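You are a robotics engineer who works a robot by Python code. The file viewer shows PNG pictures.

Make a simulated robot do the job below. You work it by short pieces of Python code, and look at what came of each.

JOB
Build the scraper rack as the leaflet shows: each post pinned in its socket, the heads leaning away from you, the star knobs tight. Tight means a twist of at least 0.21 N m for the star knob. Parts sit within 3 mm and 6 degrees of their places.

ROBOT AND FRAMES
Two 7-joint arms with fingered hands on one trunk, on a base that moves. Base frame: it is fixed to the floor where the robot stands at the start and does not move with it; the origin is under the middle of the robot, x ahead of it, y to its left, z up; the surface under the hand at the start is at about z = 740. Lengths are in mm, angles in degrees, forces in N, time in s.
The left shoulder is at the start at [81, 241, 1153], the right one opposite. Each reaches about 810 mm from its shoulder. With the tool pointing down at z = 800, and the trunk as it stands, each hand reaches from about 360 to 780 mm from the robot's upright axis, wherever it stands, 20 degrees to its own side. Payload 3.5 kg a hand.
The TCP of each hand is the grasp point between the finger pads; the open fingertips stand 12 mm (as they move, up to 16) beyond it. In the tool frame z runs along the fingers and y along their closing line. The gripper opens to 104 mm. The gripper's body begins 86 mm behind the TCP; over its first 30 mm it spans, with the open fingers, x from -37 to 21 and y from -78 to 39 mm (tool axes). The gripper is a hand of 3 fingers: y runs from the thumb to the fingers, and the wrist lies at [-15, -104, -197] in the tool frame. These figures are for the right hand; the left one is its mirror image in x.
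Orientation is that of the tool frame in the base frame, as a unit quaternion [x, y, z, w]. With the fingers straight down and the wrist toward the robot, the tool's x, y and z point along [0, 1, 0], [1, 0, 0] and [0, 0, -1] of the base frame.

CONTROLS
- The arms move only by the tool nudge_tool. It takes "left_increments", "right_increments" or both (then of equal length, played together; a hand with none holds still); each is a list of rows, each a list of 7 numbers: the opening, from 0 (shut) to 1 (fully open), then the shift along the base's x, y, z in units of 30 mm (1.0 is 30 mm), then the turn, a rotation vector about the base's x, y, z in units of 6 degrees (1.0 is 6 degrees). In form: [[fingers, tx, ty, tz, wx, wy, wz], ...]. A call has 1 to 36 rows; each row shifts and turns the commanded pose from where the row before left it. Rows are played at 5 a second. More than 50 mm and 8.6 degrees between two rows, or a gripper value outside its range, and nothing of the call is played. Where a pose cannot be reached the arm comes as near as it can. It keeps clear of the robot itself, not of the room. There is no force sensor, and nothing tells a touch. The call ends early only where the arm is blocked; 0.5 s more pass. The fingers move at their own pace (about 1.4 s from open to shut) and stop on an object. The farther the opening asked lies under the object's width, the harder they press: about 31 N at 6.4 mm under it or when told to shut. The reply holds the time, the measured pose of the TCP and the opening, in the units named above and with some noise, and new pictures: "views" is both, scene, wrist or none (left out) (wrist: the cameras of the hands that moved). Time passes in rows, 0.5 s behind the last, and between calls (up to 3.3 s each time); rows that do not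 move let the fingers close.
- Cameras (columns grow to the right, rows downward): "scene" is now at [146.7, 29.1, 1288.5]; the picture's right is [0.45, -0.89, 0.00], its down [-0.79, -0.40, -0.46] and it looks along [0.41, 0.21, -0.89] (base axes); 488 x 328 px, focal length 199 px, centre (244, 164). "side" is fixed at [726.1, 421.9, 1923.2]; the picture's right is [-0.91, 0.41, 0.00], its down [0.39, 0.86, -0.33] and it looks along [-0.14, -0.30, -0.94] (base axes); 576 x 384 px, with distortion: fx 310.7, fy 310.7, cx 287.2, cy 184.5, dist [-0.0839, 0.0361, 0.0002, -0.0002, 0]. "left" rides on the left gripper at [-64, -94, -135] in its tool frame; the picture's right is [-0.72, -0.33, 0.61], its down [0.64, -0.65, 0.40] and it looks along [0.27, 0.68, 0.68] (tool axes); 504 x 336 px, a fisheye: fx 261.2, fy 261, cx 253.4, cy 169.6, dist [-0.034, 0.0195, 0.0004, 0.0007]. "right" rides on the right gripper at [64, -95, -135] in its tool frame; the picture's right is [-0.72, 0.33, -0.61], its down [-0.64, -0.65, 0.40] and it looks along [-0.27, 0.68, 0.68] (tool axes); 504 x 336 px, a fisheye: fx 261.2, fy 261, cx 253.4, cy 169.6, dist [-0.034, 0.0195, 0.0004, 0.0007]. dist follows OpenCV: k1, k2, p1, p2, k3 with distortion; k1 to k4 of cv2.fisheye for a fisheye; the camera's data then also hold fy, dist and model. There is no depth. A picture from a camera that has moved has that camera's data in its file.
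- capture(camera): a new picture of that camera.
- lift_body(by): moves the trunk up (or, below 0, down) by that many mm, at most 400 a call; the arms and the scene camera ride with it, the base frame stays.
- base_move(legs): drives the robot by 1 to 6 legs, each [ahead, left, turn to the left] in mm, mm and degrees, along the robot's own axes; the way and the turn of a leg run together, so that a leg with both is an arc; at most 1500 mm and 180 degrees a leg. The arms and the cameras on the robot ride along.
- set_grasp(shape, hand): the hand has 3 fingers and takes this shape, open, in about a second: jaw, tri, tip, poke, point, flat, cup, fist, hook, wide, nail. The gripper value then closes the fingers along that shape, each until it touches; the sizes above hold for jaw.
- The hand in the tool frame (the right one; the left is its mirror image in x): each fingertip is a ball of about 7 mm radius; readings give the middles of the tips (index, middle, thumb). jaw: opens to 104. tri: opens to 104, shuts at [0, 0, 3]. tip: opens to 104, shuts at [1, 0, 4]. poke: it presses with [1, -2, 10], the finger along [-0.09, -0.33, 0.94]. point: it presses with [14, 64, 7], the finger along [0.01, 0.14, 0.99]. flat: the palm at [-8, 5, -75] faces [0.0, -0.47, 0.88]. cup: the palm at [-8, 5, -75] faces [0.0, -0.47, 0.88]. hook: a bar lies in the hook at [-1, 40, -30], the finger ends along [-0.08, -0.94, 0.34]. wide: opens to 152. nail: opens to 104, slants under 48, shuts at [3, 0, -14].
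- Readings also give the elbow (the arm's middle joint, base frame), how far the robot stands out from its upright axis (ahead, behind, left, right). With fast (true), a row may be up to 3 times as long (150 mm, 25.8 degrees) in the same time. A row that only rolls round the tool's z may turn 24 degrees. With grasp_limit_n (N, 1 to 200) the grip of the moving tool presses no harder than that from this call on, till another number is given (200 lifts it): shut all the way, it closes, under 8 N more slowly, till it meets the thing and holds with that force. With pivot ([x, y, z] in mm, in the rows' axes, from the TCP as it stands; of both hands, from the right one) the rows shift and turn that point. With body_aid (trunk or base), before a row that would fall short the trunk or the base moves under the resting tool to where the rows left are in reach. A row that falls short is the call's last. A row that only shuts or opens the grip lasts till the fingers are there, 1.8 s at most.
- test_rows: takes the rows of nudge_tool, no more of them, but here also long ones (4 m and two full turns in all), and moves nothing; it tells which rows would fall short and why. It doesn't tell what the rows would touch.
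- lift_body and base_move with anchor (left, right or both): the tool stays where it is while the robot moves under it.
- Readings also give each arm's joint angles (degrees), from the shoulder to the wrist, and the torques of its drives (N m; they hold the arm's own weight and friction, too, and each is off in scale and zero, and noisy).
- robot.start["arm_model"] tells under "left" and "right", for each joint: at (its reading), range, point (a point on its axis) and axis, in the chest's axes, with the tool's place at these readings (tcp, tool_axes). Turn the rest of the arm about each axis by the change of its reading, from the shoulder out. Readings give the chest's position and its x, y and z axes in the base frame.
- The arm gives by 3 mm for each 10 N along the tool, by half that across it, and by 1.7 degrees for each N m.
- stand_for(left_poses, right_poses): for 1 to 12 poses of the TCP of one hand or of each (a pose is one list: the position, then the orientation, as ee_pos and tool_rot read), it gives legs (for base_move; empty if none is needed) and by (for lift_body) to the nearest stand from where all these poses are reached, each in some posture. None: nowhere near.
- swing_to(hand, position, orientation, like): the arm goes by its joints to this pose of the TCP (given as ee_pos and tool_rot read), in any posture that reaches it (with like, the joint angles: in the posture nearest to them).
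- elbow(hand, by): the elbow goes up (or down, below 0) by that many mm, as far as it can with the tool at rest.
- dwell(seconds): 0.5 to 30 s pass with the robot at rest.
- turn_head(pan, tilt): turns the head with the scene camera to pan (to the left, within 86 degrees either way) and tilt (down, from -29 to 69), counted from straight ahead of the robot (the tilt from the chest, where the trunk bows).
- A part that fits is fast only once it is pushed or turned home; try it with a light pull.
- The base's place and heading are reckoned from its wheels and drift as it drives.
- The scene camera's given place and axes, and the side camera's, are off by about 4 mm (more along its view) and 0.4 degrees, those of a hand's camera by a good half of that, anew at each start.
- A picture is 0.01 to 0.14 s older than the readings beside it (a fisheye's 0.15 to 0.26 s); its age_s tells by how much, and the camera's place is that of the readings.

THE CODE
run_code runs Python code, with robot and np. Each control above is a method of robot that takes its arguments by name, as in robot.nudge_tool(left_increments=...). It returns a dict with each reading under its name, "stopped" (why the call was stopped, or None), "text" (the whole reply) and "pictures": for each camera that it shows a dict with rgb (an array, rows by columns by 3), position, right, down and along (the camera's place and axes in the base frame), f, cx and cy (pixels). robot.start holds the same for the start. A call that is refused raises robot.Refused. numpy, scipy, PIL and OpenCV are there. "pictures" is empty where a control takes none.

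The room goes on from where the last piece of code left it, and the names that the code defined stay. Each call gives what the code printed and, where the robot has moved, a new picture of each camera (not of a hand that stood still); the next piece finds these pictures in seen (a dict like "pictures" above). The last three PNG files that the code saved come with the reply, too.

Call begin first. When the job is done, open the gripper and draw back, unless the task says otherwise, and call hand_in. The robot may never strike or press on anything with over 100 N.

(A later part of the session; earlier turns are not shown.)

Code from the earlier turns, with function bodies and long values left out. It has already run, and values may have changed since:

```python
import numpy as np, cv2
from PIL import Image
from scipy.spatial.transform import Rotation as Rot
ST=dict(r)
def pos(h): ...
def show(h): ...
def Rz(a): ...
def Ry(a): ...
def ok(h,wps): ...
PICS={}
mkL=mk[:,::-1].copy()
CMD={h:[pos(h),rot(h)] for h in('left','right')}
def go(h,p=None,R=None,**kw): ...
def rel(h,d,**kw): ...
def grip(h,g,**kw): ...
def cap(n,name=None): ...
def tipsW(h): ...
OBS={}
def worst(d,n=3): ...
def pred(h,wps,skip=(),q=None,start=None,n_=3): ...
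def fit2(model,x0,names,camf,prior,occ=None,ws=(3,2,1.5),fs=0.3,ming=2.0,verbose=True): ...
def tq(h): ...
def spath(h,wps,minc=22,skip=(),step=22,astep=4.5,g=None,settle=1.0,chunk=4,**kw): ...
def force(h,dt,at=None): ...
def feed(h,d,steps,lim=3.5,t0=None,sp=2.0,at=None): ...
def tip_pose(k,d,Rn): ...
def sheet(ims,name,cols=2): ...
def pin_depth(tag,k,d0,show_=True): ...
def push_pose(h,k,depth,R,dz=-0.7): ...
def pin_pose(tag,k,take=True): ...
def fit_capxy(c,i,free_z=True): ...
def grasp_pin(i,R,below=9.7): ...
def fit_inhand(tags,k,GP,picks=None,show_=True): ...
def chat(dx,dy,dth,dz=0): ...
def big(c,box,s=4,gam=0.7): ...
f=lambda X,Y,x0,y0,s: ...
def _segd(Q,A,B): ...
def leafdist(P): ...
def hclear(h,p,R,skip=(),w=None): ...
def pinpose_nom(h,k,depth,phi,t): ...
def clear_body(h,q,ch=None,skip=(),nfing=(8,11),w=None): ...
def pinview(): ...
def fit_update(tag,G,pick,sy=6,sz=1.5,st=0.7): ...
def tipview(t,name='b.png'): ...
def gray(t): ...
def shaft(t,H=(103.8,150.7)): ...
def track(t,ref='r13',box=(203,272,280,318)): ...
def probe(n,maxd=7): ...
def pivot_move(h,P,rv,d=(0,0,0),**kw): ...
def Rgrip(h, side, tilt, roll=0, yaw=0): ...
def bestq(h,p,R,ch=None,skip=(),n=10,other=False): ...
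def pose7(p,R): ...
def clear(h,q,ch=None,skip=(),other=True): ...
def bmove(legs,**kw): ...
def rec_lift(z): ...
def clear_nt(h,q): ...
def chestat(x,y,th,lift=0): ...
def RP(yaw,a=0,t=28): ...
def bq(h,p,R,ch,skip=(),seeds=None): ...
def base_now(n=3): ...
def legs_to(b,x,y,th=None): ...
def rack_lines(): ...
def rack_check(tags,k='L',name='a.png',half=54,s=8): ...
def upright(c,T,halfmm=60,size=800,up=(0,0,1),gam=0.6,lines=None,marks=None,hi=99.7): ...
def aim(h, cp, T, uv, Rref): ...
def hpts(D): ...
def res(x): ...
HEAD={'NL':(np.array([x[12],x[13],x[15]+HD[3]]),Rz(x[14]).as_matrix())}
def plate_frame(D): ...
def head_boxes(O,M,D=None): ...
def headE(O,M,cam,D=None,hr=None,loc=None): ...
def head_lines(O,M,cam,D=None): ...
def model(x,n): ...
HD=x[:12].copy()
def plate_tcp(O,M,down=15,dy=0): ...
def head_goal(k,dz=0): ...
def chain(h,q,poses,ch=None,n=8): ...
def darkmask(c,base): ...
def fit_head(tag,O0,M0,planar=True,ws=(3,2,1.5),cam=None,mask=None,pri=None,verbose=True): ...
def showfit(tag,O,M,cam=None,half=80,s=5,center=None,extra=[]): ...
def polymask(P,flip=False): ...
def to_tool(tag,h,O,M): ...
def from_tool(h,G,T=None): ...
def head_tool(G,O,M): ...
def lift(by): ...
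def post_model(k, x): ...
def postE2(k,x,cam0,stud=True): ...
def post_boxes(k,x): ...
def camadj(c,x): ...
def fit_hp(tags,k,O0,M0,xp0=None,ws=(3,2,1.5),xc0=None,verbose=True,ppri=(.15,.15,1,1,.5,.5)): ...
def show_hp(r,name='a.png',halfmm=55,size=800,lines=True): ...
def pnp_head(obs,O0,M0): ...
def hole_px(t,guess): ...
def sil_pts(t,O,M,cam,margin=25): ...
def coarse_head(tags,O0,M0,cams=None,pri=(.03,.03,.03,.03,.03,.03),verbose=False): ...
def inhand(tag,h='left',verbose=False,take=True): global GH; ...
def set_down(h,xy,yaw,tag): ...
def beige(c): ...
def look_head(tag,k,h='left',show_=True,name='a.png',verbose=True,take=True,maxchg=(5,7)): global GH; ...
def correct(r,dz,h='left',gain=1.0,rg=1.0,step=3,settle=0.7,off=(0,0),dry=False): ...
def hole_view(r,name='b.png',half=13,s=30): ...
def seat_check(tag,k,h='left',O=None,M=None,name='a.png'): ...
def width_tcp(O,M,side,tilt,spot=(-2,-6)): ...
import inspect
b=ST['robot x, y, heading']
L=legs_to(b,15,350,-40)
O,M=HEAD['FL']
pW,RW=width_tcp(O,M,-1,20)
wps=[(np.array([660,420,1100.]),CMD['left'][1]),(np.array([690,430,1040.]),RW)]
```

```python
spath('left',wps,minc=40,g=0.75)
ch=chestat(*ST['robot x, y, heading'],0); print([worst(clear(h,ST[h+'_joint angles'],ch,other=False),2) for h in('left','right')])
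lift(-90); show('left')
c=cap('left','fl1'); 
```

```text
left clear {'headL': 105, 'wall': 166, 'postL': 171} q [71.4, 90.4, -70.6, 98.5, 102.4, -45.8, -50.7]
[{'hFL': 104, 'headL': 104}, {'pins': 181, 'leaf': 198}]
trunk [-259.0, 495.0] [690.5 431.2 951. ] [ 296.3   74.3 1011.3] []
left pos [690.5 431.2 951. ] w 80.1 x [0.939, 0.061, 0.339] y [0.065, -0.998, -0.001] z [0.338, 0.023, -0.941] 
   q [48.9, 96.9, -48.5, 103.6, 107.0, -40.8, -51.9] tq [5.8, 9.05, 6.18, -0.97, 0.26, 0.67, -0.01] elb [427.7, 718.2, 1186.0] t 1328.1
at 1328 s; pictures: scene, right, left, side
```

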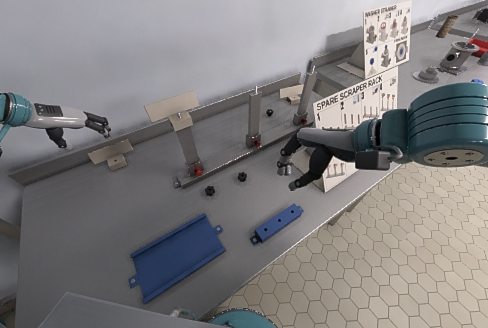

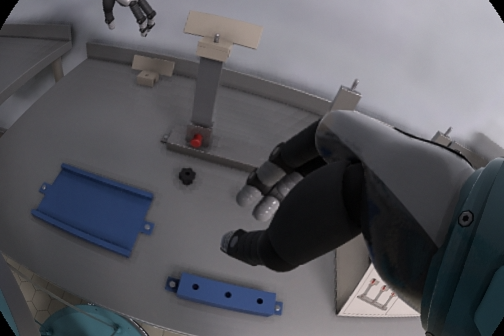

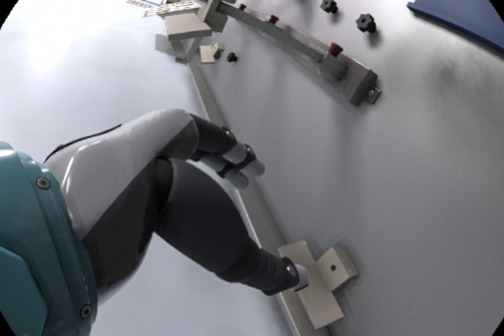

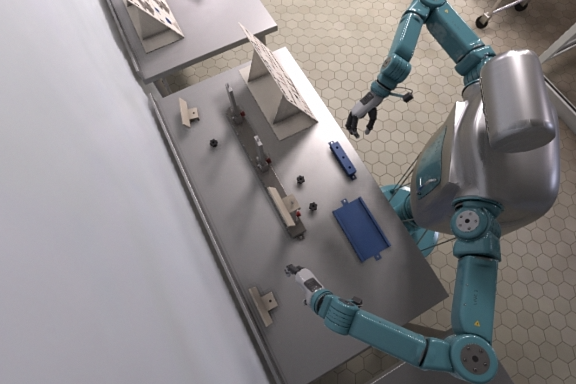

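```python
zt=RW.apply([0,0,1])
spath('left',[(pW-zt*75+[-15,0,0],RW)],minc=25,skip=('hFL',),g=0.75)
c=cap('left','fl2'); 
PICS['fl2']['mask']=mkL
O,M=HEAD['FL']
O1,M1=coarse_head(['fl2'],O,M,pri=(.03,.03,1,10,10,.03)); print(O1-O)
O1,M1=fit_head('fl2',O1,M1,planar=True); print(O1,Rot.from_matrix(M1).as_rotvec(degrees=True))
Image.fromarray(showfit('fl2',O1,M1,half=100,s=5)).save('a.png')
```

```text
left clear {'table': 74, 'back': 106, 'headL': 122} q [44.1, 78.3, -50.7, 80.1, 108.5, -36.9, -69.8]
[-0.9  5.6 -1.2]
{'fl2': (109, 0.36)}
head delta [-1.27, 0.76, 0.93, 0.0, -0.02, -0.45] sd [0.45, 0.24, 0.51, 0.06, 0.08, 0.24]
[791.6 433.  765.3] [-0.  -0.   3.6]
crop origin 200 154 s 5
at 1331 s; pictures: scene, left, side, a.png
```

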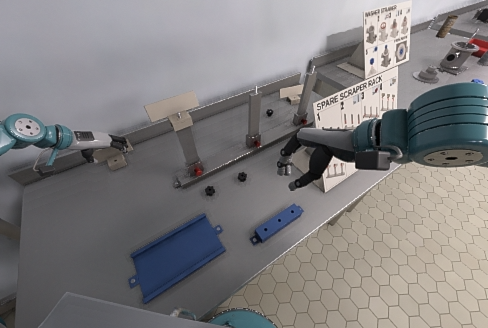

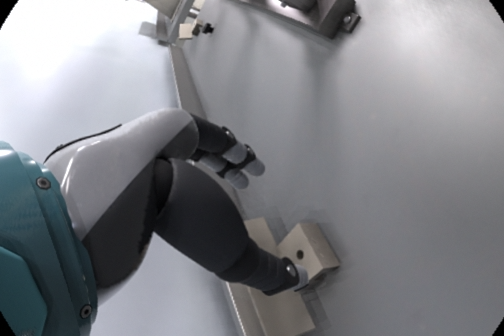

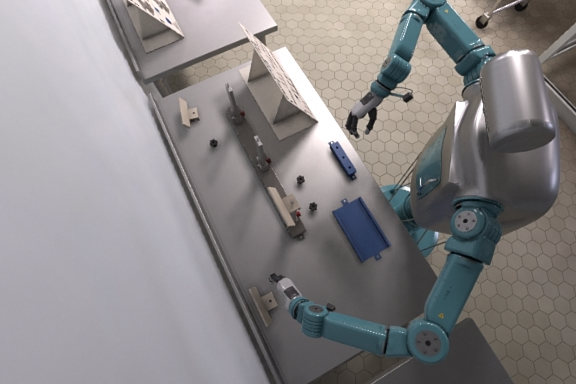

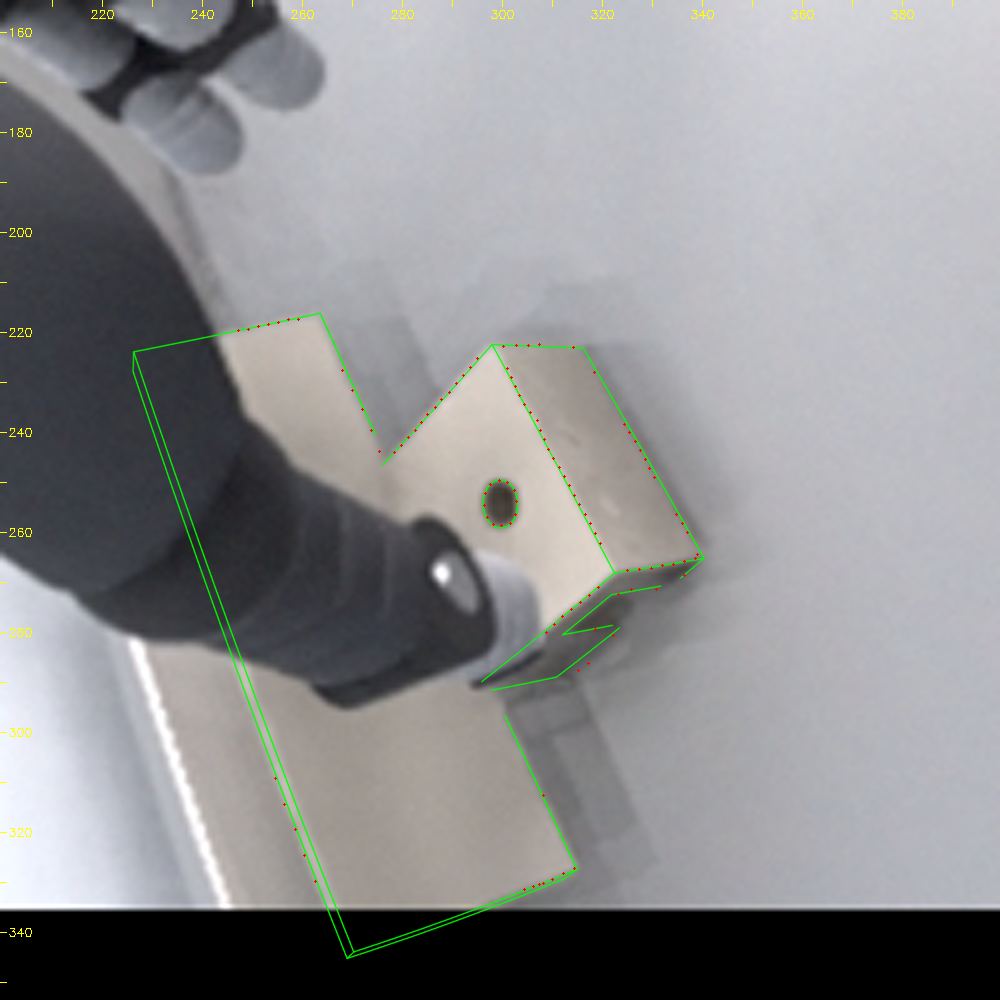

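```python
HEAD['FL']=(O1,M1); pW,RW=width_tcp(O1,M1,-1,20); print(pW)
spath('left',[(pW+[-8,0,30],RW)],minc=12,skip=('hFL',),g=0.68,step=12)
c=cap('left','fl3'); PICS['fl3']['mask']=mkL
O2,M2=fit_head('fl3',O1,M1,planar=True); print(O2,Rot.from_matrix(M2).as_rotvec(degrees=True))
print(M2.T@(tipsW('left')-O2).T)
Image.fromarray(showfit('fl3',O2,M2,half=100,s=5)).save('a.png')
```

```text
[788.4 432.8 762.6]
left clear {'table': 36, 'back': 71, 'wall': 104} q [45.3, 68.5, -48.3, 63.1, 111.5, -41.6, -82.7]
{'fl3': (152, 0.52)}
head delta [0.54, -0.14, 0.75, -0.02, -0.03, 0.39] sd [0.32, 0.18, 0.35, 0.07, 0.1, 0.24]
[792.1 432.8 766.1] [-0. -0.  4.]
[[-18.2  -2.   -9.4]
 [-42.5 -41.2  42.7]
 [ 20.7  26.1  23.8]]
crop origin 186 128 s 5
at 1334 s; pictures: scene, left, side, a.png
```

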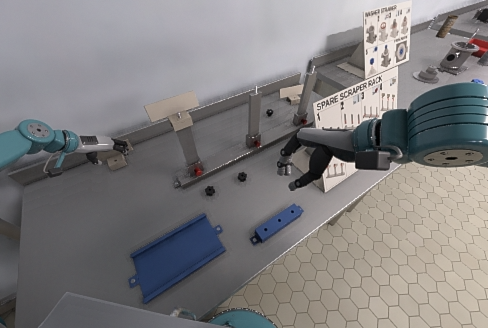

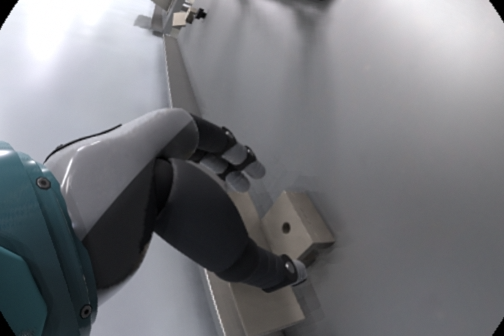

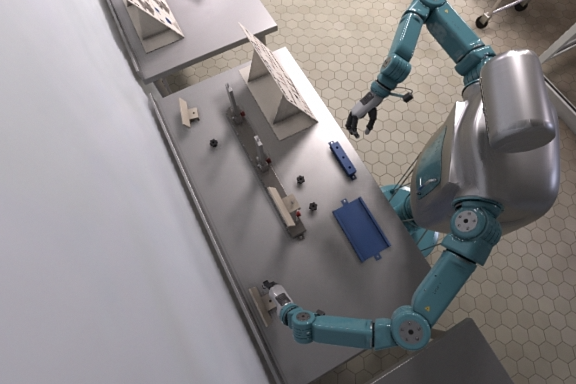

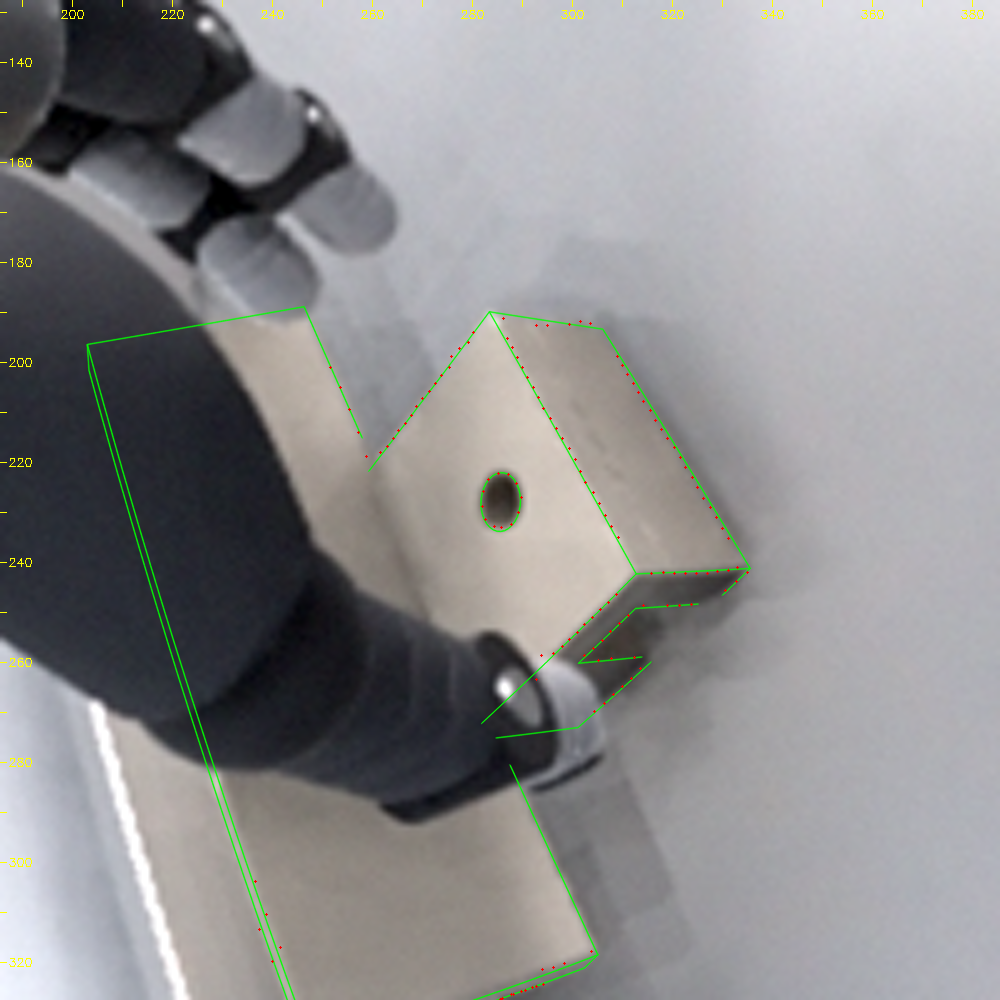

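```python
Om=(O1+O2)/2; Om[2]=765.8; Mm=Rz(3.8).as_matrix(); pW,RW=width_tcp(Om,Mm,-1,20,spot=(-1,-6))
go('left',pW+[-3,0,10],RW,step=8,g=0.64); t0=tq('left'); go('left',pW,RW,step=4)
print((Mm.T@(tipsW('left')-Om).T).T, force('left',tq('left')-t0))
grip('left',0.55,grasp_limit_n=200); print((Mm.T@(tipsW('left')-Om).T).T)
grip('left',0.455); print((Mm.T@(tipsW('left')-Om).T).T, force('left',tq('left')-t0))
c=cap('left','fl4'); PICS['fl4']['mask']=mkL
O3,M3=fit_head('fl4',Om,Mm,planar=False); print(O3,Rot.from_matrix(M3).as_rotvec(degrees=True))
Image.fromarray(showfit('fl4',O3,M3,half=100,s=5)).save('a.png')
```

```text
[[-10.2 -41.2  -9.4]
 [  6.8 -40.9  -3.5]
 [ -1.8  39.6  -4.9]] [ 0.1 -0.3 -0.1]
left width 58.1 tips [[-9.2, 36.2, 4.2], [8.0, 36.7, 4.7], [0.2, -36.7, 2.6]]
[[-10.  -37.3  -9.9]
 [  6.3 -37.8  -4.4]
 [ -1.7  35.6  -5. ]]
left width 47.3 tips [[-8.7, 31.5, 3.6], [9.3, 30.8, 3.3], [-0.3, -33.2, 2.2]]
[[ -8.2 -32.7  -8.1]
 [  8.6 -32.   -1.6]
 [ -0.7  32.   -3.8]] [-0.2 -0.2  0.5]
{'fl4': (117, 0.36)}
head delta [1.77, -0.92, 1.18, -0.34, -1.02, 0.4] sd [0.31, 0.3, 0.33, 0.36, 0.37, 0.35]
[793.6 432.  767. ] [-0.4 -1.   4.2]
crop origin 159 120 s 5
at 1341 s; pictures: scene, left, side, a.png
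```

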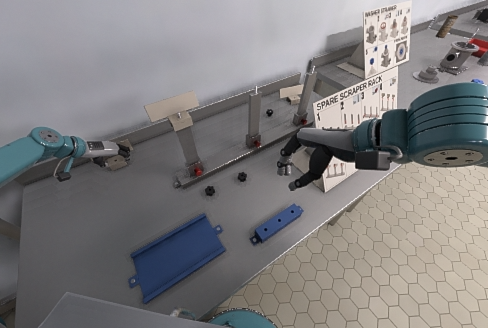

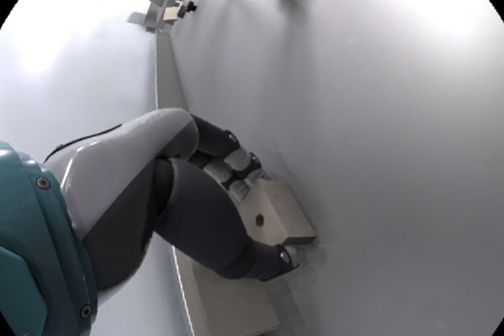

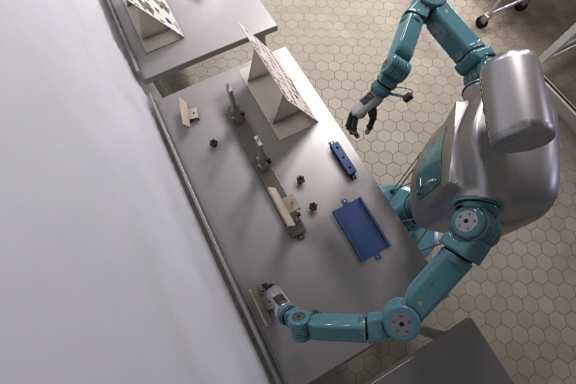

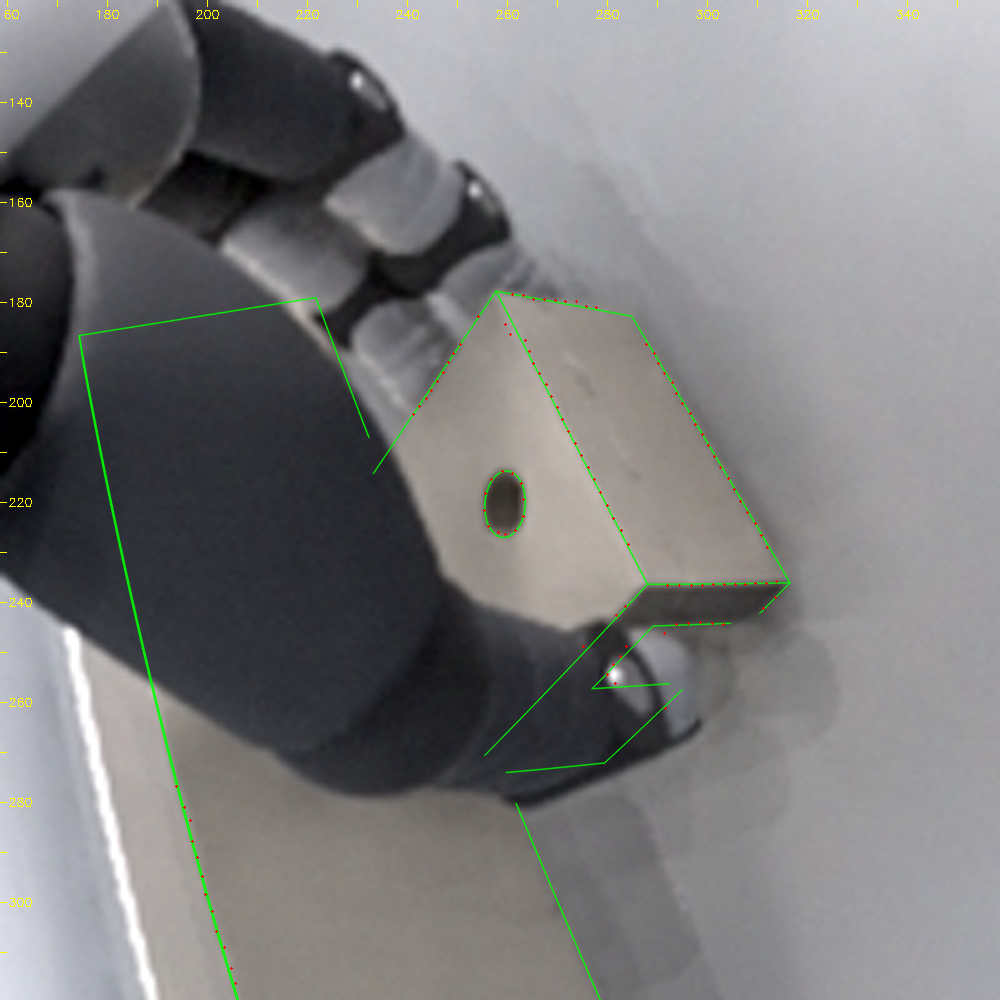

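```python
GH=to_tool('fl4','left',O3,M3)
rel('left',[-3,0,7],step=3,free=False); 
c=cap('left','fl5'); PICS['fl5']['mask']=mkL
O4,M4=coarse_head(['fl5'],*from_tool('left',GH)); O4,M4=fit_head('fl5',O4,M4,planar=False); print(O4,Rot.from_matrix(M4).as_rotvec(degrees=True)); G=to_tool('fl5','left',O4,M4); print(G[0]-GH[0],Rot.from_matrix(G[1]@GH[1].T).as_rotvec(degrees=True), ST['left_fingertips'])
Image.fromarray(showfit('fl5',O4,M4,half=100,s=5)).save('a.png')
```

```text
{'fl5': (68, 0.65)}
head delta [-1.48, 1.21, 1.32, 0.23, -4.17, -3.29] sd [0.4, 0.29, 0.48, 0.37, 0.94, 0.5]
[769.7 438.7 776. ] [  6.1 -41.6   5.9]
[-16.3  -6.   -9.4] [ 5.7 40.8 -0. ] [[-8.6, 31.4, 3.5], [7.0, 31.7, 4.6], [0.2, -33.3, 2.6]]
crop origin 173 109 s 5
at 1343 s; pictures: scene, left, side, a.png
```

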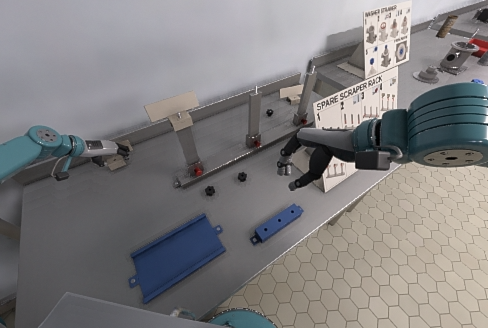

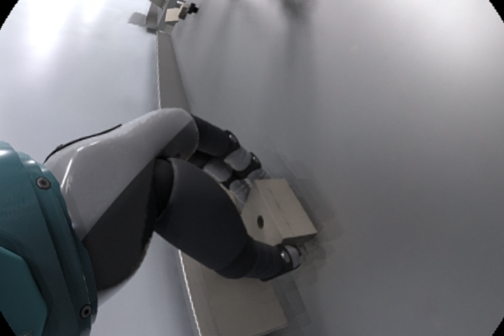

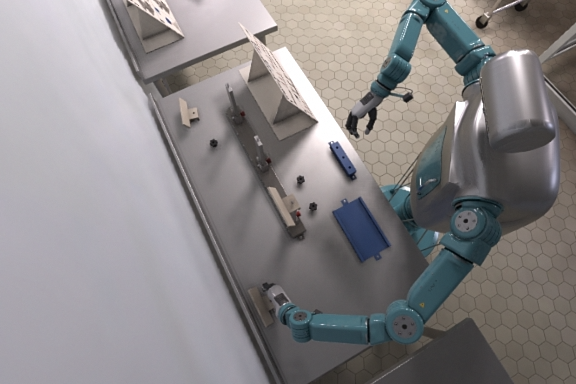

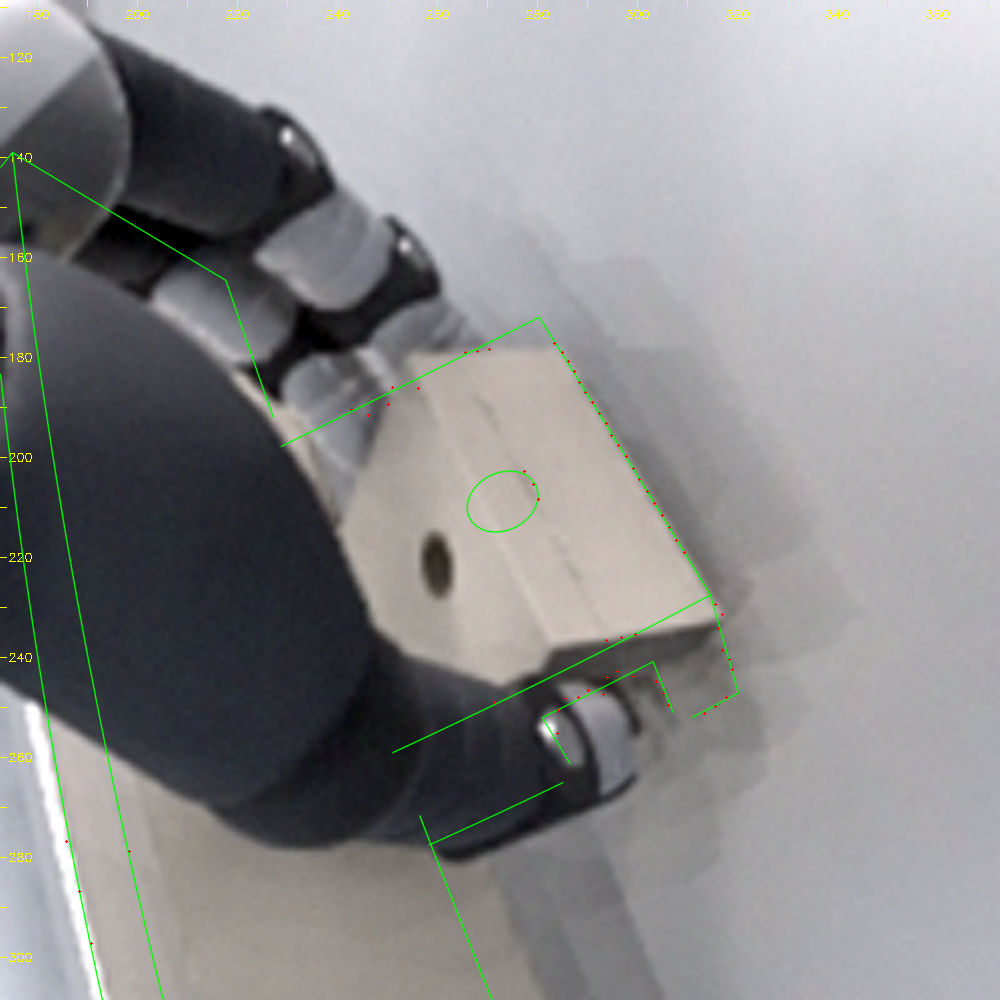

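```python
Op,Mp_=from_tool('left',GH)
res=[]
for a in (6,10,14,18):
    Ms=Mp_@Ry(a).as_matrix(); Os=Op+Mp_@[0,0,-5]+Ms@[0,0,5]
    O4,M4=fit_head('fl5',Os,Ms,planar=False,ws=(2.5,1.8,1.3),verbose=False); print(a,len(fit2.obs['fl5']),O4,Rot.from_matrix(M4).as_rotvec(degrees=True)); res.append((len(fit2.obs['fl5']),O4,M4))
_,O4,M4=max(res,key=lambda a:a[0]); O4,M4=fit_head('fl5',O4,M4,planar=False,ws=(1.5,1.3))
print('rear foot z',(O4+M4@[HD[1],0,-HD[3]]), 'front foot',(O4+M4@[-HD[0],0,-HD[3]]))
Image.fromarray(showfit('fl5',O4,M4,half=100,s=5)).save('a.png')
```

```text
6 126 [789.7 434.2 772.1] [ 0.2 12.   4.6]
10 116 [790.  434.2 771.9] [-0.3 12.5  4.6]
14 119 [789.8 434.3 772.1] [-0.3 12.5  4.7]
18 113 [789.7 434.5 772.3] [-0.2 12.7  4.8]
{'fl5': (123, 0.4)}
head delta [0.21, -0.0, -0.22, -0.47, 0.42, 0.04] sd [0.33, 0.27, 0.37, 0.39, 0.49, 0.28]
rear foot z [813.3 436.2 740.1] front foot [768.8 432.6 750. ]
crop origin 160 122 s 5
at 1343 s; pictures: a.png
```

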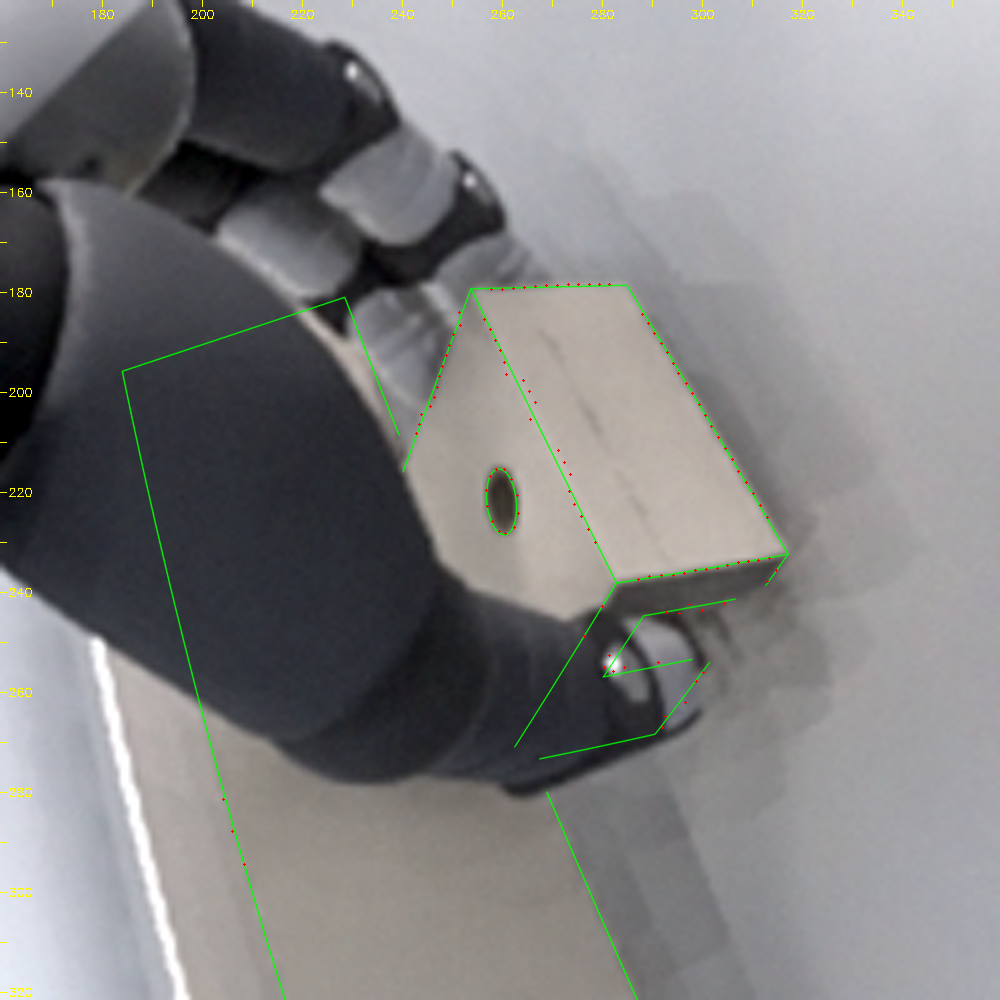

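```python
t0=tq('left')
rel('left',[-4,0,-4],step=2,free=False); print(force('left',tq('left')-t0))
rel('left',[-40,-3,0],step=6,free=False); print(force('left',tq('left')-t0),ST['left_fingertips'])
def fitpitch(tag,Op,Mp_,angs=(-6,0,6,12),mask=None,piv=(0,0,-5)):
    res=[]; PICS[tag]['mask']=mkL if mask is None else mask
    for a in angs:
        Ms=Mp_@Ry(a).as_matrix(); Os=Op+Mp_@piv-Ms@piv
        O4,M4=fit_head(tag,Os,Ms,planar=False,ws=(2.5,1.8,1.3),verbose=False); res.append((len(fit2.obs[tag]),O4,M4))
    _,O4,M4=max(res,key=lambda a:a[0]); O4,M4=fit_head(tag,O4,M4,planar=False,ws=(1.5,1.3),verbose=False)
    print([r[0] for r in res],O4,Rot.from_matrix(M4).as_rotvec(degrees=True),'rear foot',(O4+M4@[HD[1],0,-HD[3]])[2].round(1), 'front foot',(O4+M4@[-HD[0],0,-HD[3]])[2].round(1))
    return O4,M4
cap('left','fl6'); O5,M5=fitpitch('fl6',*from_tool('left',GH),angs=(0,4,8,12))
Image.fromarray(showfit('fl6',O5,M5,half=100,s=5)).save('a.png')
```

```text
[-0.   0.2  1. ]
[-0.5 -0.5  1.2] [[-8.3, 31.0, 4.2], [8.3, 31.2, 4.4], [0.4, -33.8, 3.3]]
[117, 120, 119, 119] [747.5 427.8 768. ] [-0.4  8.4  4. ] rear foot 737.9 front foot 744.6
crop origin 159 121 s 5
at 1348 s; pictures: scene, left, side, a.png
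```

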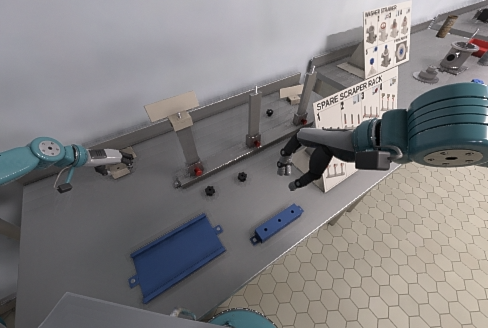

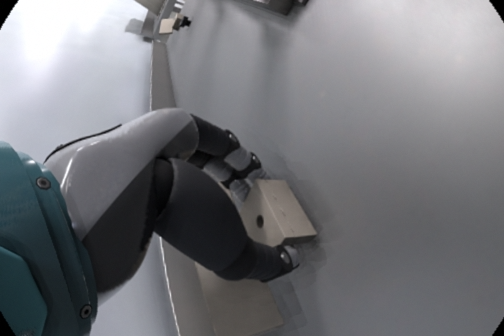

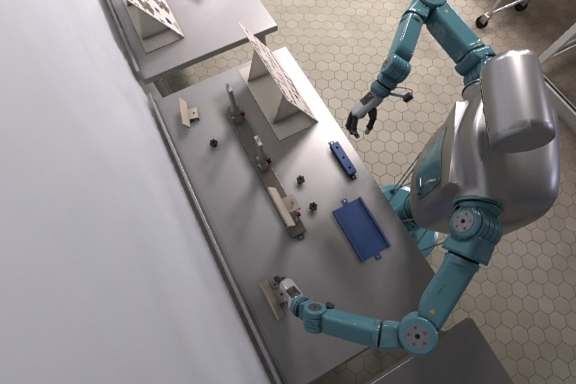

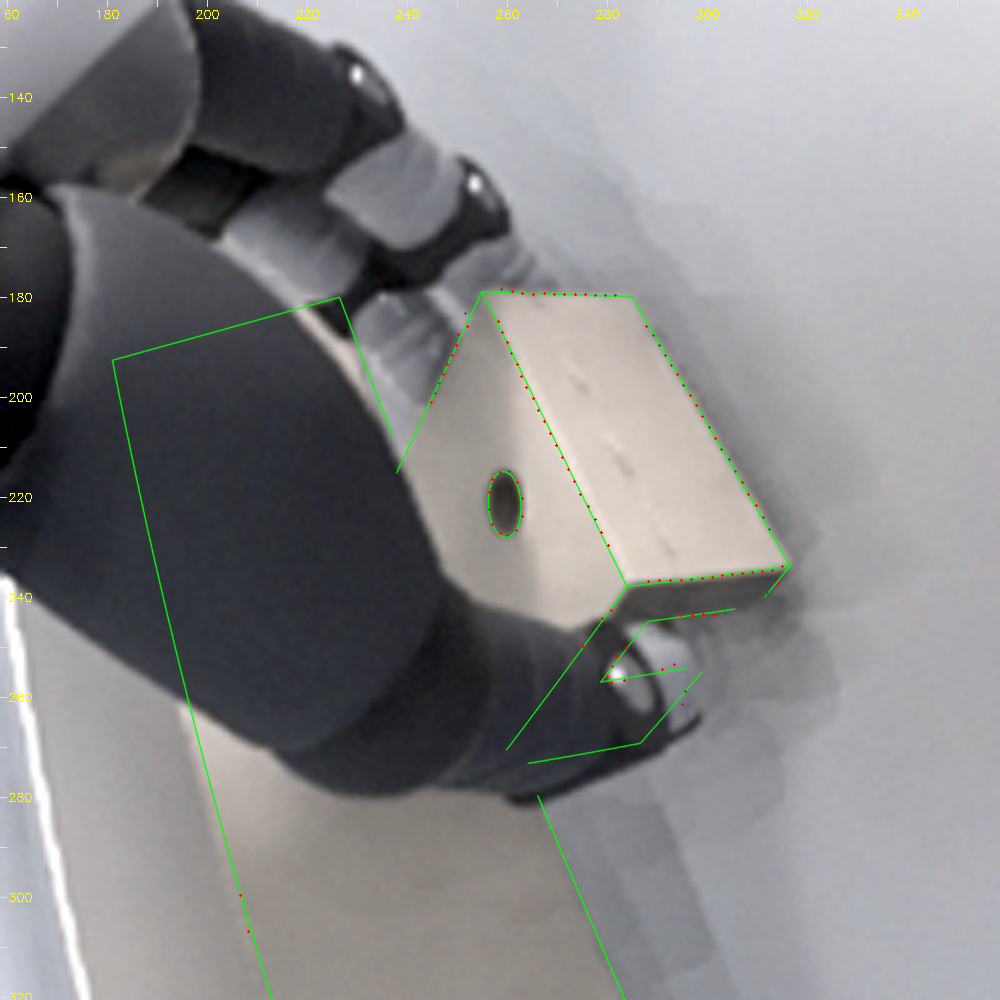

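```python
print(pred('left',[(CMD['left'][0]+[-128,-18,0],RW)],skip=('hFL',),n_=4))
for i in range(3):
    rel('left',[-42,-6,0],step=7,free=False); print(force('left',tq('left')-t0),ST['left_fingertips'],pos('left'),worst(clear_body('left',ST['left_joint angles'],skip=('hFL',))))
cap('left','fl7'); O5,M5=fitpitch('fl7',*from_tool('left',GH),angs=(0,4,8,12))
Image.fromarray(showfit('fl7',O5,M5,half=100,s=5)).save('a.png')
```

```text
({'table': 9, 'cradle': 113, 'rail': 122, 'sockL': 137}, 0, [27, 87, -58, 109, 58, -13, -15])
[-1.6  0.2  2.7] [[-7.7, 31.2, 3.9], [8.5, 30.7, 3.6], [-0.3, -32.0, 3.2]] [701.2 423.8 765.1] {'table7': 28, 'rail6': 146, 'back7': 156}
[-3.3  1.1  4.9] [[-7.7, 31.2, 4.4], [8.0, 31.0, 4.0], [-0.3, -32.0, 3.2]] [658.1 416.5 766.5] {'table7': 29, 'rail7': 129, 'cradle4': 140}
[-2.6  2.8  5.2] [[-9.2, 31.0, 4.4], [8.0, 31.0, 4.0], [-1.2, -33.1, 2.7]] [616.8 412.2 766.2] {'table7': 29, 'cradle4': 113, 'rail7': 121}
[126, 121, 121, 116] [620.2 413.1 768.7] [0.4 4.5 5.1] rear foot 740.4 front foot 744.0
crop origin 160 121 s 5
at 1356 s; pictures: scene, left, side, a.png
```

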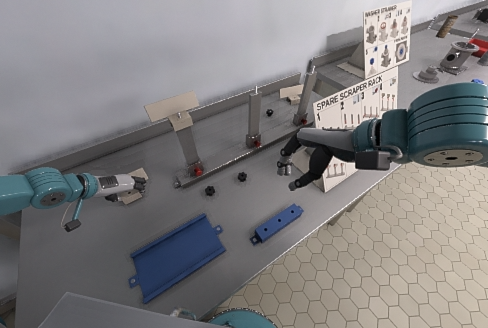

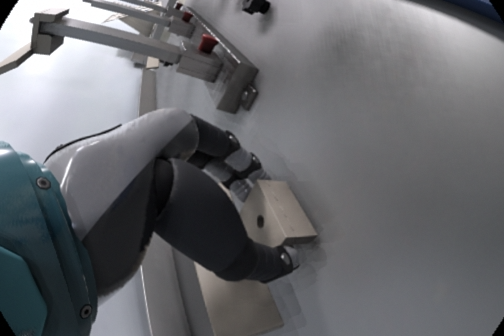

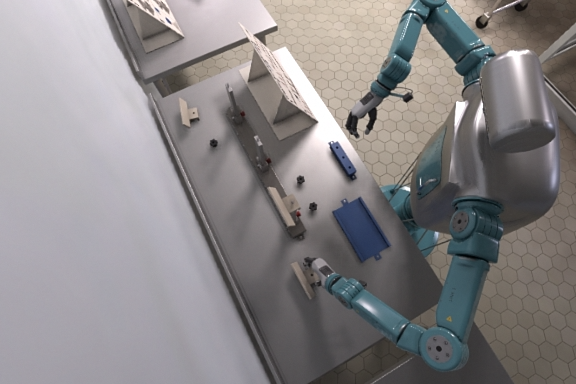

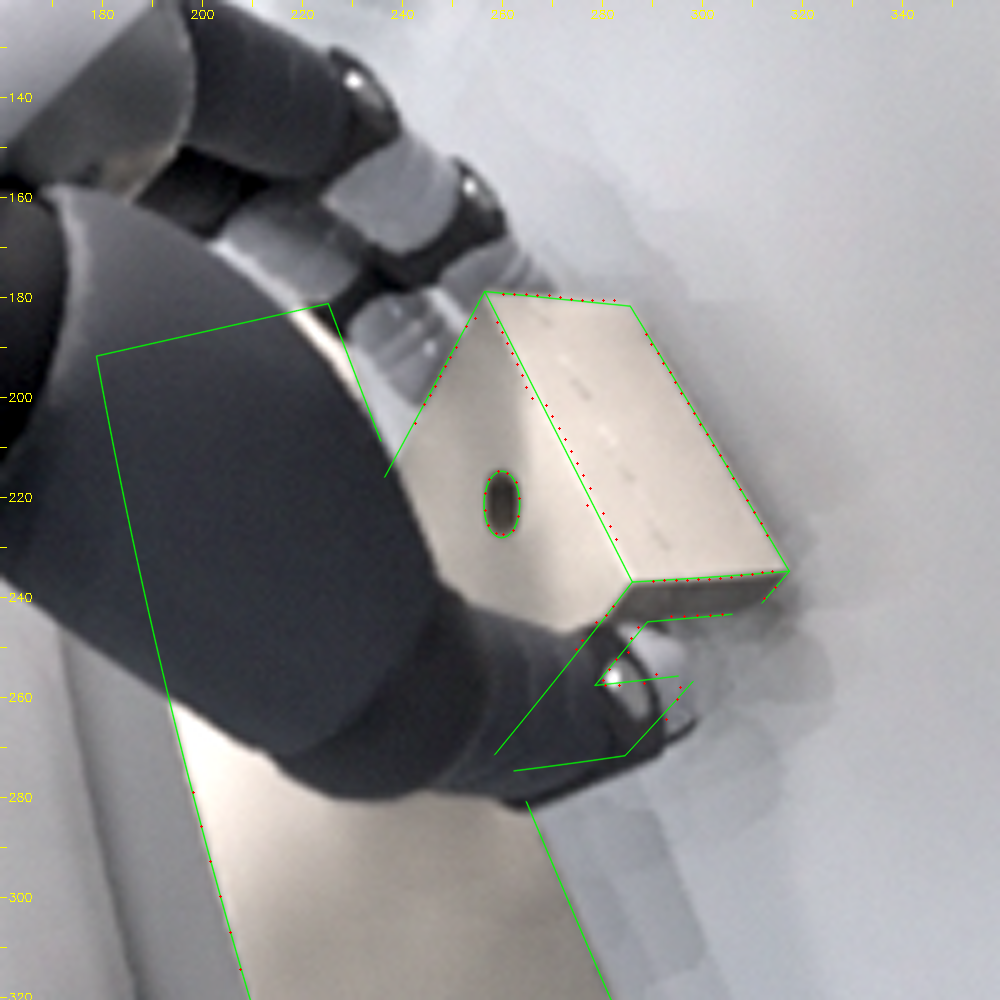

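```python
t0=tq('left'); feed('left',[0,0,-1],[1.5,1.3],t0=t0,lim=3,sp=1)
grip('left',0.52); grip('left',0.66)
spath('left',[(CMD['left'][0]+[-12,0,55],RW)],minc=5,skip=('hFL',),step=10)
cap('left','fl8'); PICS['fl8']['mask']=mkL
O6,M6=fit_head('fl8',np.array([620,413,766.]),Rz(5).as_matrix(),planar=True); print(O6,Rot.from_matrix(M6).as_rotvec(degrees=True))
HEAD['FL']=(O6,M6); OBS['hFL']=(O6+M6@[17,0,9],M6,(38,72,36))
Image.fromarray(showfit('fl8',O6,M6,half=100,s=5)).save('a.png')
pP,RPl=plate_tcp(O6,M6,down=17); print(pP)
ch=chestat(*ST['robot x, y, heading'],0)
print(bq('left',pP,RPl,ch,skip=('hFL',)))
wps=[(CMD['left'][0]+[0,0,70],RW),(pP+[30,0,110],RPl),(pP-RPl.apply([0,0,45]),RPl)]
print(pred('left',wps),ok('left',wps))
```

```text
path err [ 3.3 -0.9  0.4] [ 0.1 -0.2  0.1]
1.5 F [-0.1 -0.   0.3] [-0.02, 0.01, 0.02] [ 3.3 -0.9  0.4]
2.8 F [ 0.9 -1.5 -1.2] [0.02, -0.16, -0.01] [1.5 0.6 0.3]
left width 54.1 tips [[-8.8, 34.8, 5.5], [7.6, 33.9, 2.8], [0.5, -34.1, 3.8]]
left width 70.2 tips [[-8.7, 41.3, 6.0], [8.6, 41.1, 3.8], [0.0, -42.4, 3.1]]
left clear {'table': 44, 'rail': 120, 'headL': 125} q [26.3, 94.8, -53.2, 117.5, 58.3, -15.6, -9.3]
{'fl8': (170, 0.48)}
head delta [1.63, -0.44, -1.24, 0.0, -0.03, -0.44] sd [0.25, 0.14, 0.32, 0.06, 0.11, 0.16]
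[621.6 412.6 764.8] [-0.  -0.   4.6]
crop origin 206 134 s 5
[659.3 415.6 785.3]
(85, [59, 73, -69, 93, 65, -68, 68], {'headL': 70, 'postL': 119})
({'hFL': 23, 'table': 51, 'headL': 68}, 0, [41, 67, -35, 90, 59, -82, 59]) True
at 1364 s; pictures: scene, left, side, a.png
```

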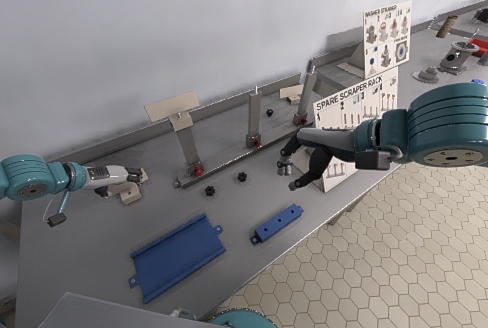

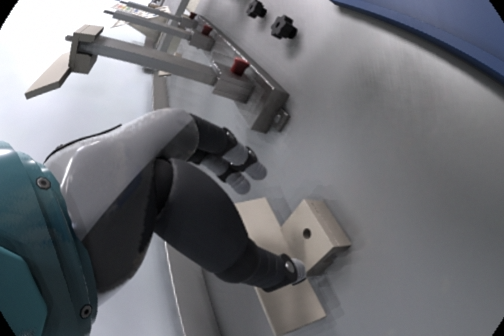

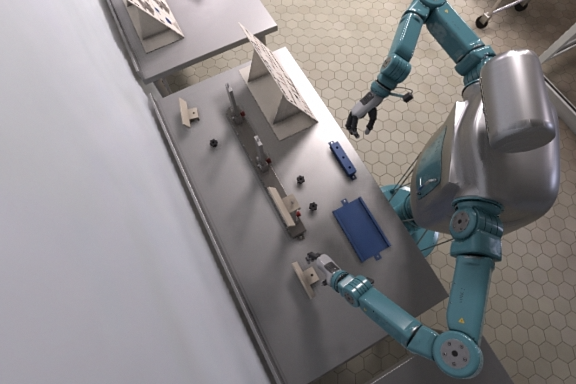

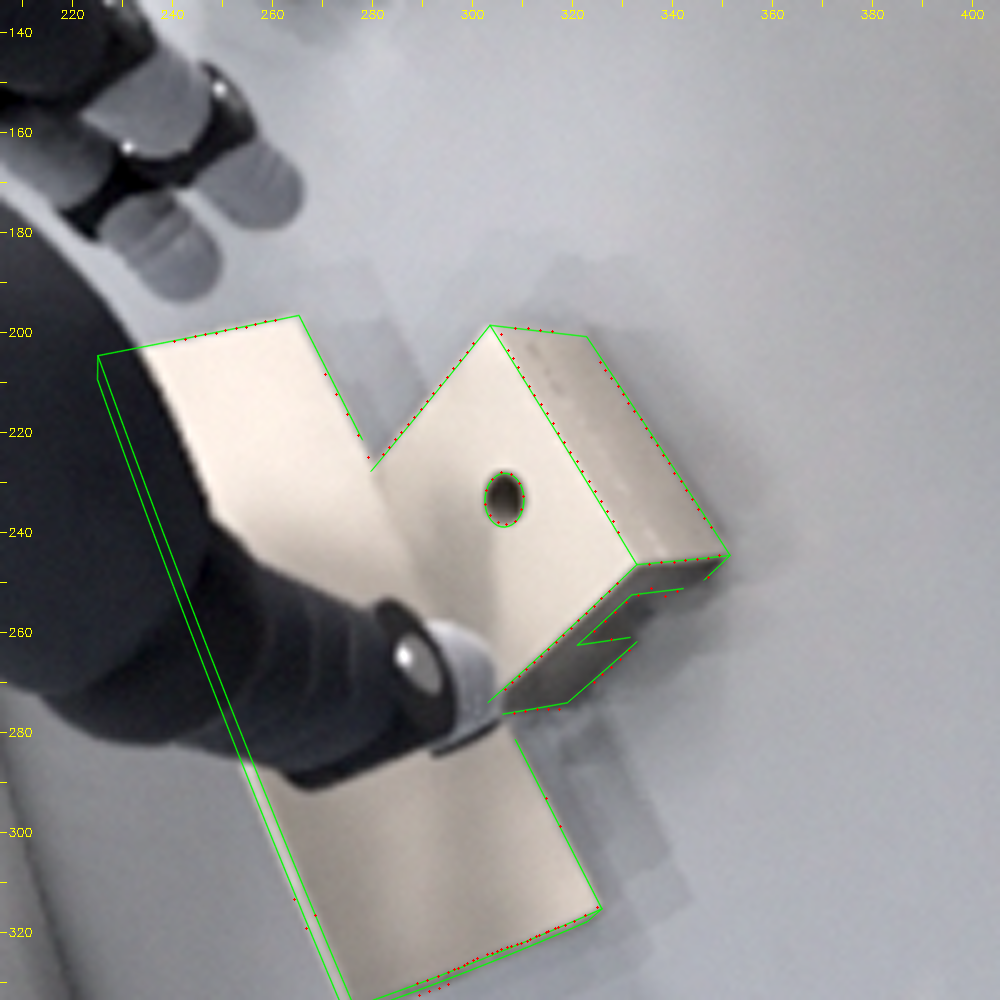

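```python
def goalpose(k,dz,sag=-8,down=17):
    O,M=head_goal(k,dz); p,R=plate_tcp(O,M,down=down); return p,Rot.from_rotvec(M[:,1]*-sag,degrees=True)*R
pM,RM_=goalpose('M',0); pM2,_=goalpose('M',60); print(pM,pM2)
res=[]
for x,y,th in [(33,-212,-12),(40,-212,-20),(40,-170,-20),(40,-150,-30),(40,-100,-30),(35,-60,-40),(45,-250,-10),(45,-212,-30),(45,-280,0),(45,-280,-15)]:
    for lf in (60,90,130):
        ch=chestat(x,y,th,lf); a=bq('left',pM,RM_,ch,skip=('postM',),seeds=[[94,51,-73,78,77,-108,36],[80,40,-70,60,70,-90,50]]); b=bq('left',pM2,RM_,ch,skip=('postM',),seeds=[[94,51,-73,78,77,-108,36],[80,40,-70,60,70,-90,50]])
        print(x,y,th,lf,a,b and b[1])
```

```text
[ 656.   -59.2 1015.1] [ 656.   -59.2 1075.1]
33 -212 -12 60 (80, [90, 34, -73, 61, 75, -95, 40], {'headL': 150, 'leaf': 165}) [97, 33, -71, 58, 76, -102, 38]
33 -212 -12 90 (84, [87, 32, -74, 56, 74, -91, 38], {'headL': 150, 'leaf': 165}) [93, 32, -73, 55, 76, -98, 37]
33 -212 -12 130 (85, [83, 29, -75, 50, 74, -86, 35], {'headL': 150, 'leaf': 165}) [88, 30, -74, 52, 75, -93, 36]
40 -212 -20 60 (79, [87, 51, -71, 76, 78, -96, 46], {'headL': 141, 'leaf': 165}) [94, 50, -69, 74, 79, -104, 46]
40 -212 -20 90 (83, [83, 49, -72, 73, 76, -92, 45], {'headL': 150, 'leaf': 165}) [90, 49, -71, 72, 78, -100, 45]
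40 -212 -20 130 (85, [79, 47, -74, 69, 75, -87, 44], {'headL': 150, 'leaf': 165}) [85, 48, -72, 70, 77, -94, 44]
40 -170 -20 60 (78, [88, 45, -71, 74, 77, -97, 50], {'headL': 136, 'postL': 164}) [94, 44, -70, 72, 78, -104, 49]
40 -170 -20 90 (82, [84, 44, -73, 71, 75, -93, 49], {'headL': 149, 'leaf': 165}) [90, 43, -71, 70, 77, -100, 48]
40 -170 -20 130 (85, [80, 42, -74, 67, 74, -88, 47], {'headL': 150, 'leaf': 165}) [86, 42, -73, 68, 76, -95, 47]
40 -150 -30 60 (78, [85, 61, -70, 86, 79, -97, 56], {'headL': 129, 'postL': 152}) [92, 60, -68, 84, 81, -105, 56]
40 -150 -30 90 (83, [81, 60, -71, 84, 78, -92, 56], {'headL': 145, 'leaf': 165}) [88, 59, -69, 83, 80, -100, 55]
40 -150 -30 130 (85, [76, 58, -73, 80, 76, -87, 55], {'headL': 150, 'leaf': 165}) [83, 58, -71, 81, 78, -95, 54]
40 -100 -30 60 (77, [86, 54, -70, 83, 78, -98, 60], {'headL': 118, 'postL': 141}) [93, 52, -69, 81, 80, -105, 60]
40 -100 -30 90 (81, [82, 52, -72, 80, 76, -94, 59], {'headL': 139, 'postL': 162}) [89, 51, -70, 79, 79, -101, 59]
40 -100 -30 130 (85, [78, 50, -74, 76, 75, -88, 58], {'headL': 150, 'leaf': 165}) [84, 50, -72, 77, 77, -96, 58]
35 -60 -40 60 (78, [84, 65, -69, 90, 80, -97, 66], {'headL': 113, 'postL': 136}) [91, 64, -67, 88, 82, -105, 65]
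35 -60 -40 90 (82, [80, 64, -71, 87, 78, -93, 65], {'headL': 134, 'postL': 157}) [87, 63, -69, 86, 80, -101, 65]
35 -60 -40 130 (85, [75, 62, -73, 84, 77, -87, 64], {'headL': 150, 'leaf': 165}) [82, 62, -71, 85, 79, -95, 64]
45 -250 -10 60 (80, [90, 37, -72, 64, 76, -95, 38], {'headL': 150, 'leaf': 165}) [96, 36, -71, 61, 77, -102, 36]
45 -250 -10 90 (84, [86, 35, -74, 60, 75, -91, 36], {'headL': 150, 'leaf': 165}) [92, 35, -72, 59, 76, -98, 35]
45 -250 -10 130 (85, [82, 33, -75, 54, 74, -86, 33], {'headL': 150, 'leaf': 165}) [88, 33, -74, 55, 75, -93, 34]
45 -212 -30 60 (80, [83, 71, -69, 90, 81, -95, 51], {'headL': 140, 'leaf': 165}) [91, 69, -67, 88, 83, -104, 50]
45 -212 -30 90 (85, [79, 69, -71, 87, 80, -90, 50], {'headL': 150, 'leaf': 165}) [86, 68, -69, 87, 82, -99, 50]
45 -212 -30 130 (85, [74, 67, -73, 84, 79, -85, 50], {'headL': 150, 'leaf': 165}) [81, 67, -71, 85, 80, -93, 49]
45 -280 0 60 (83, [93, 18, -74, 41, 74, -92, 24], {'headL': 150, 'leaf': 165}) [100, 16, -73, 36, 75, -98, 22]
45 -280 0 90 (85, [90, 15, -75, 33, 74, -88, 20], {'headL': 150, 'leaf': 165}) [96, 14, -74, 31, 75, -94, 19]
45 -280 0 130 (69, [87, 5, -72, 11, 71, -81, 10], {'headL': 150, 'leaf': 165}) [92, 9, -75, 21, 74, -88, 14]
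45 -280 -15 60 (79, [88, 50, -71, 72, 78, -96, 38], {'headL': 150, 'leaf': 165}) [95, 49, -70, 69, 79, -103, 37]
45 -280 -15 90 (84, [84, 49, -72, 68, 77, -91, 36], {'headL': 150, 'leaf': 165}) [91, 48, -71, 67, 78, -99, 36]
45 -280 -15 130 (85, [80, 46, -74, 64, 76, -86, 34], {'headL': 150, 'leaf': 165}) [86, 47, -73, 65, 77, -93, 35]
at 1364 s; pictures: none, as the robot has not moved
```

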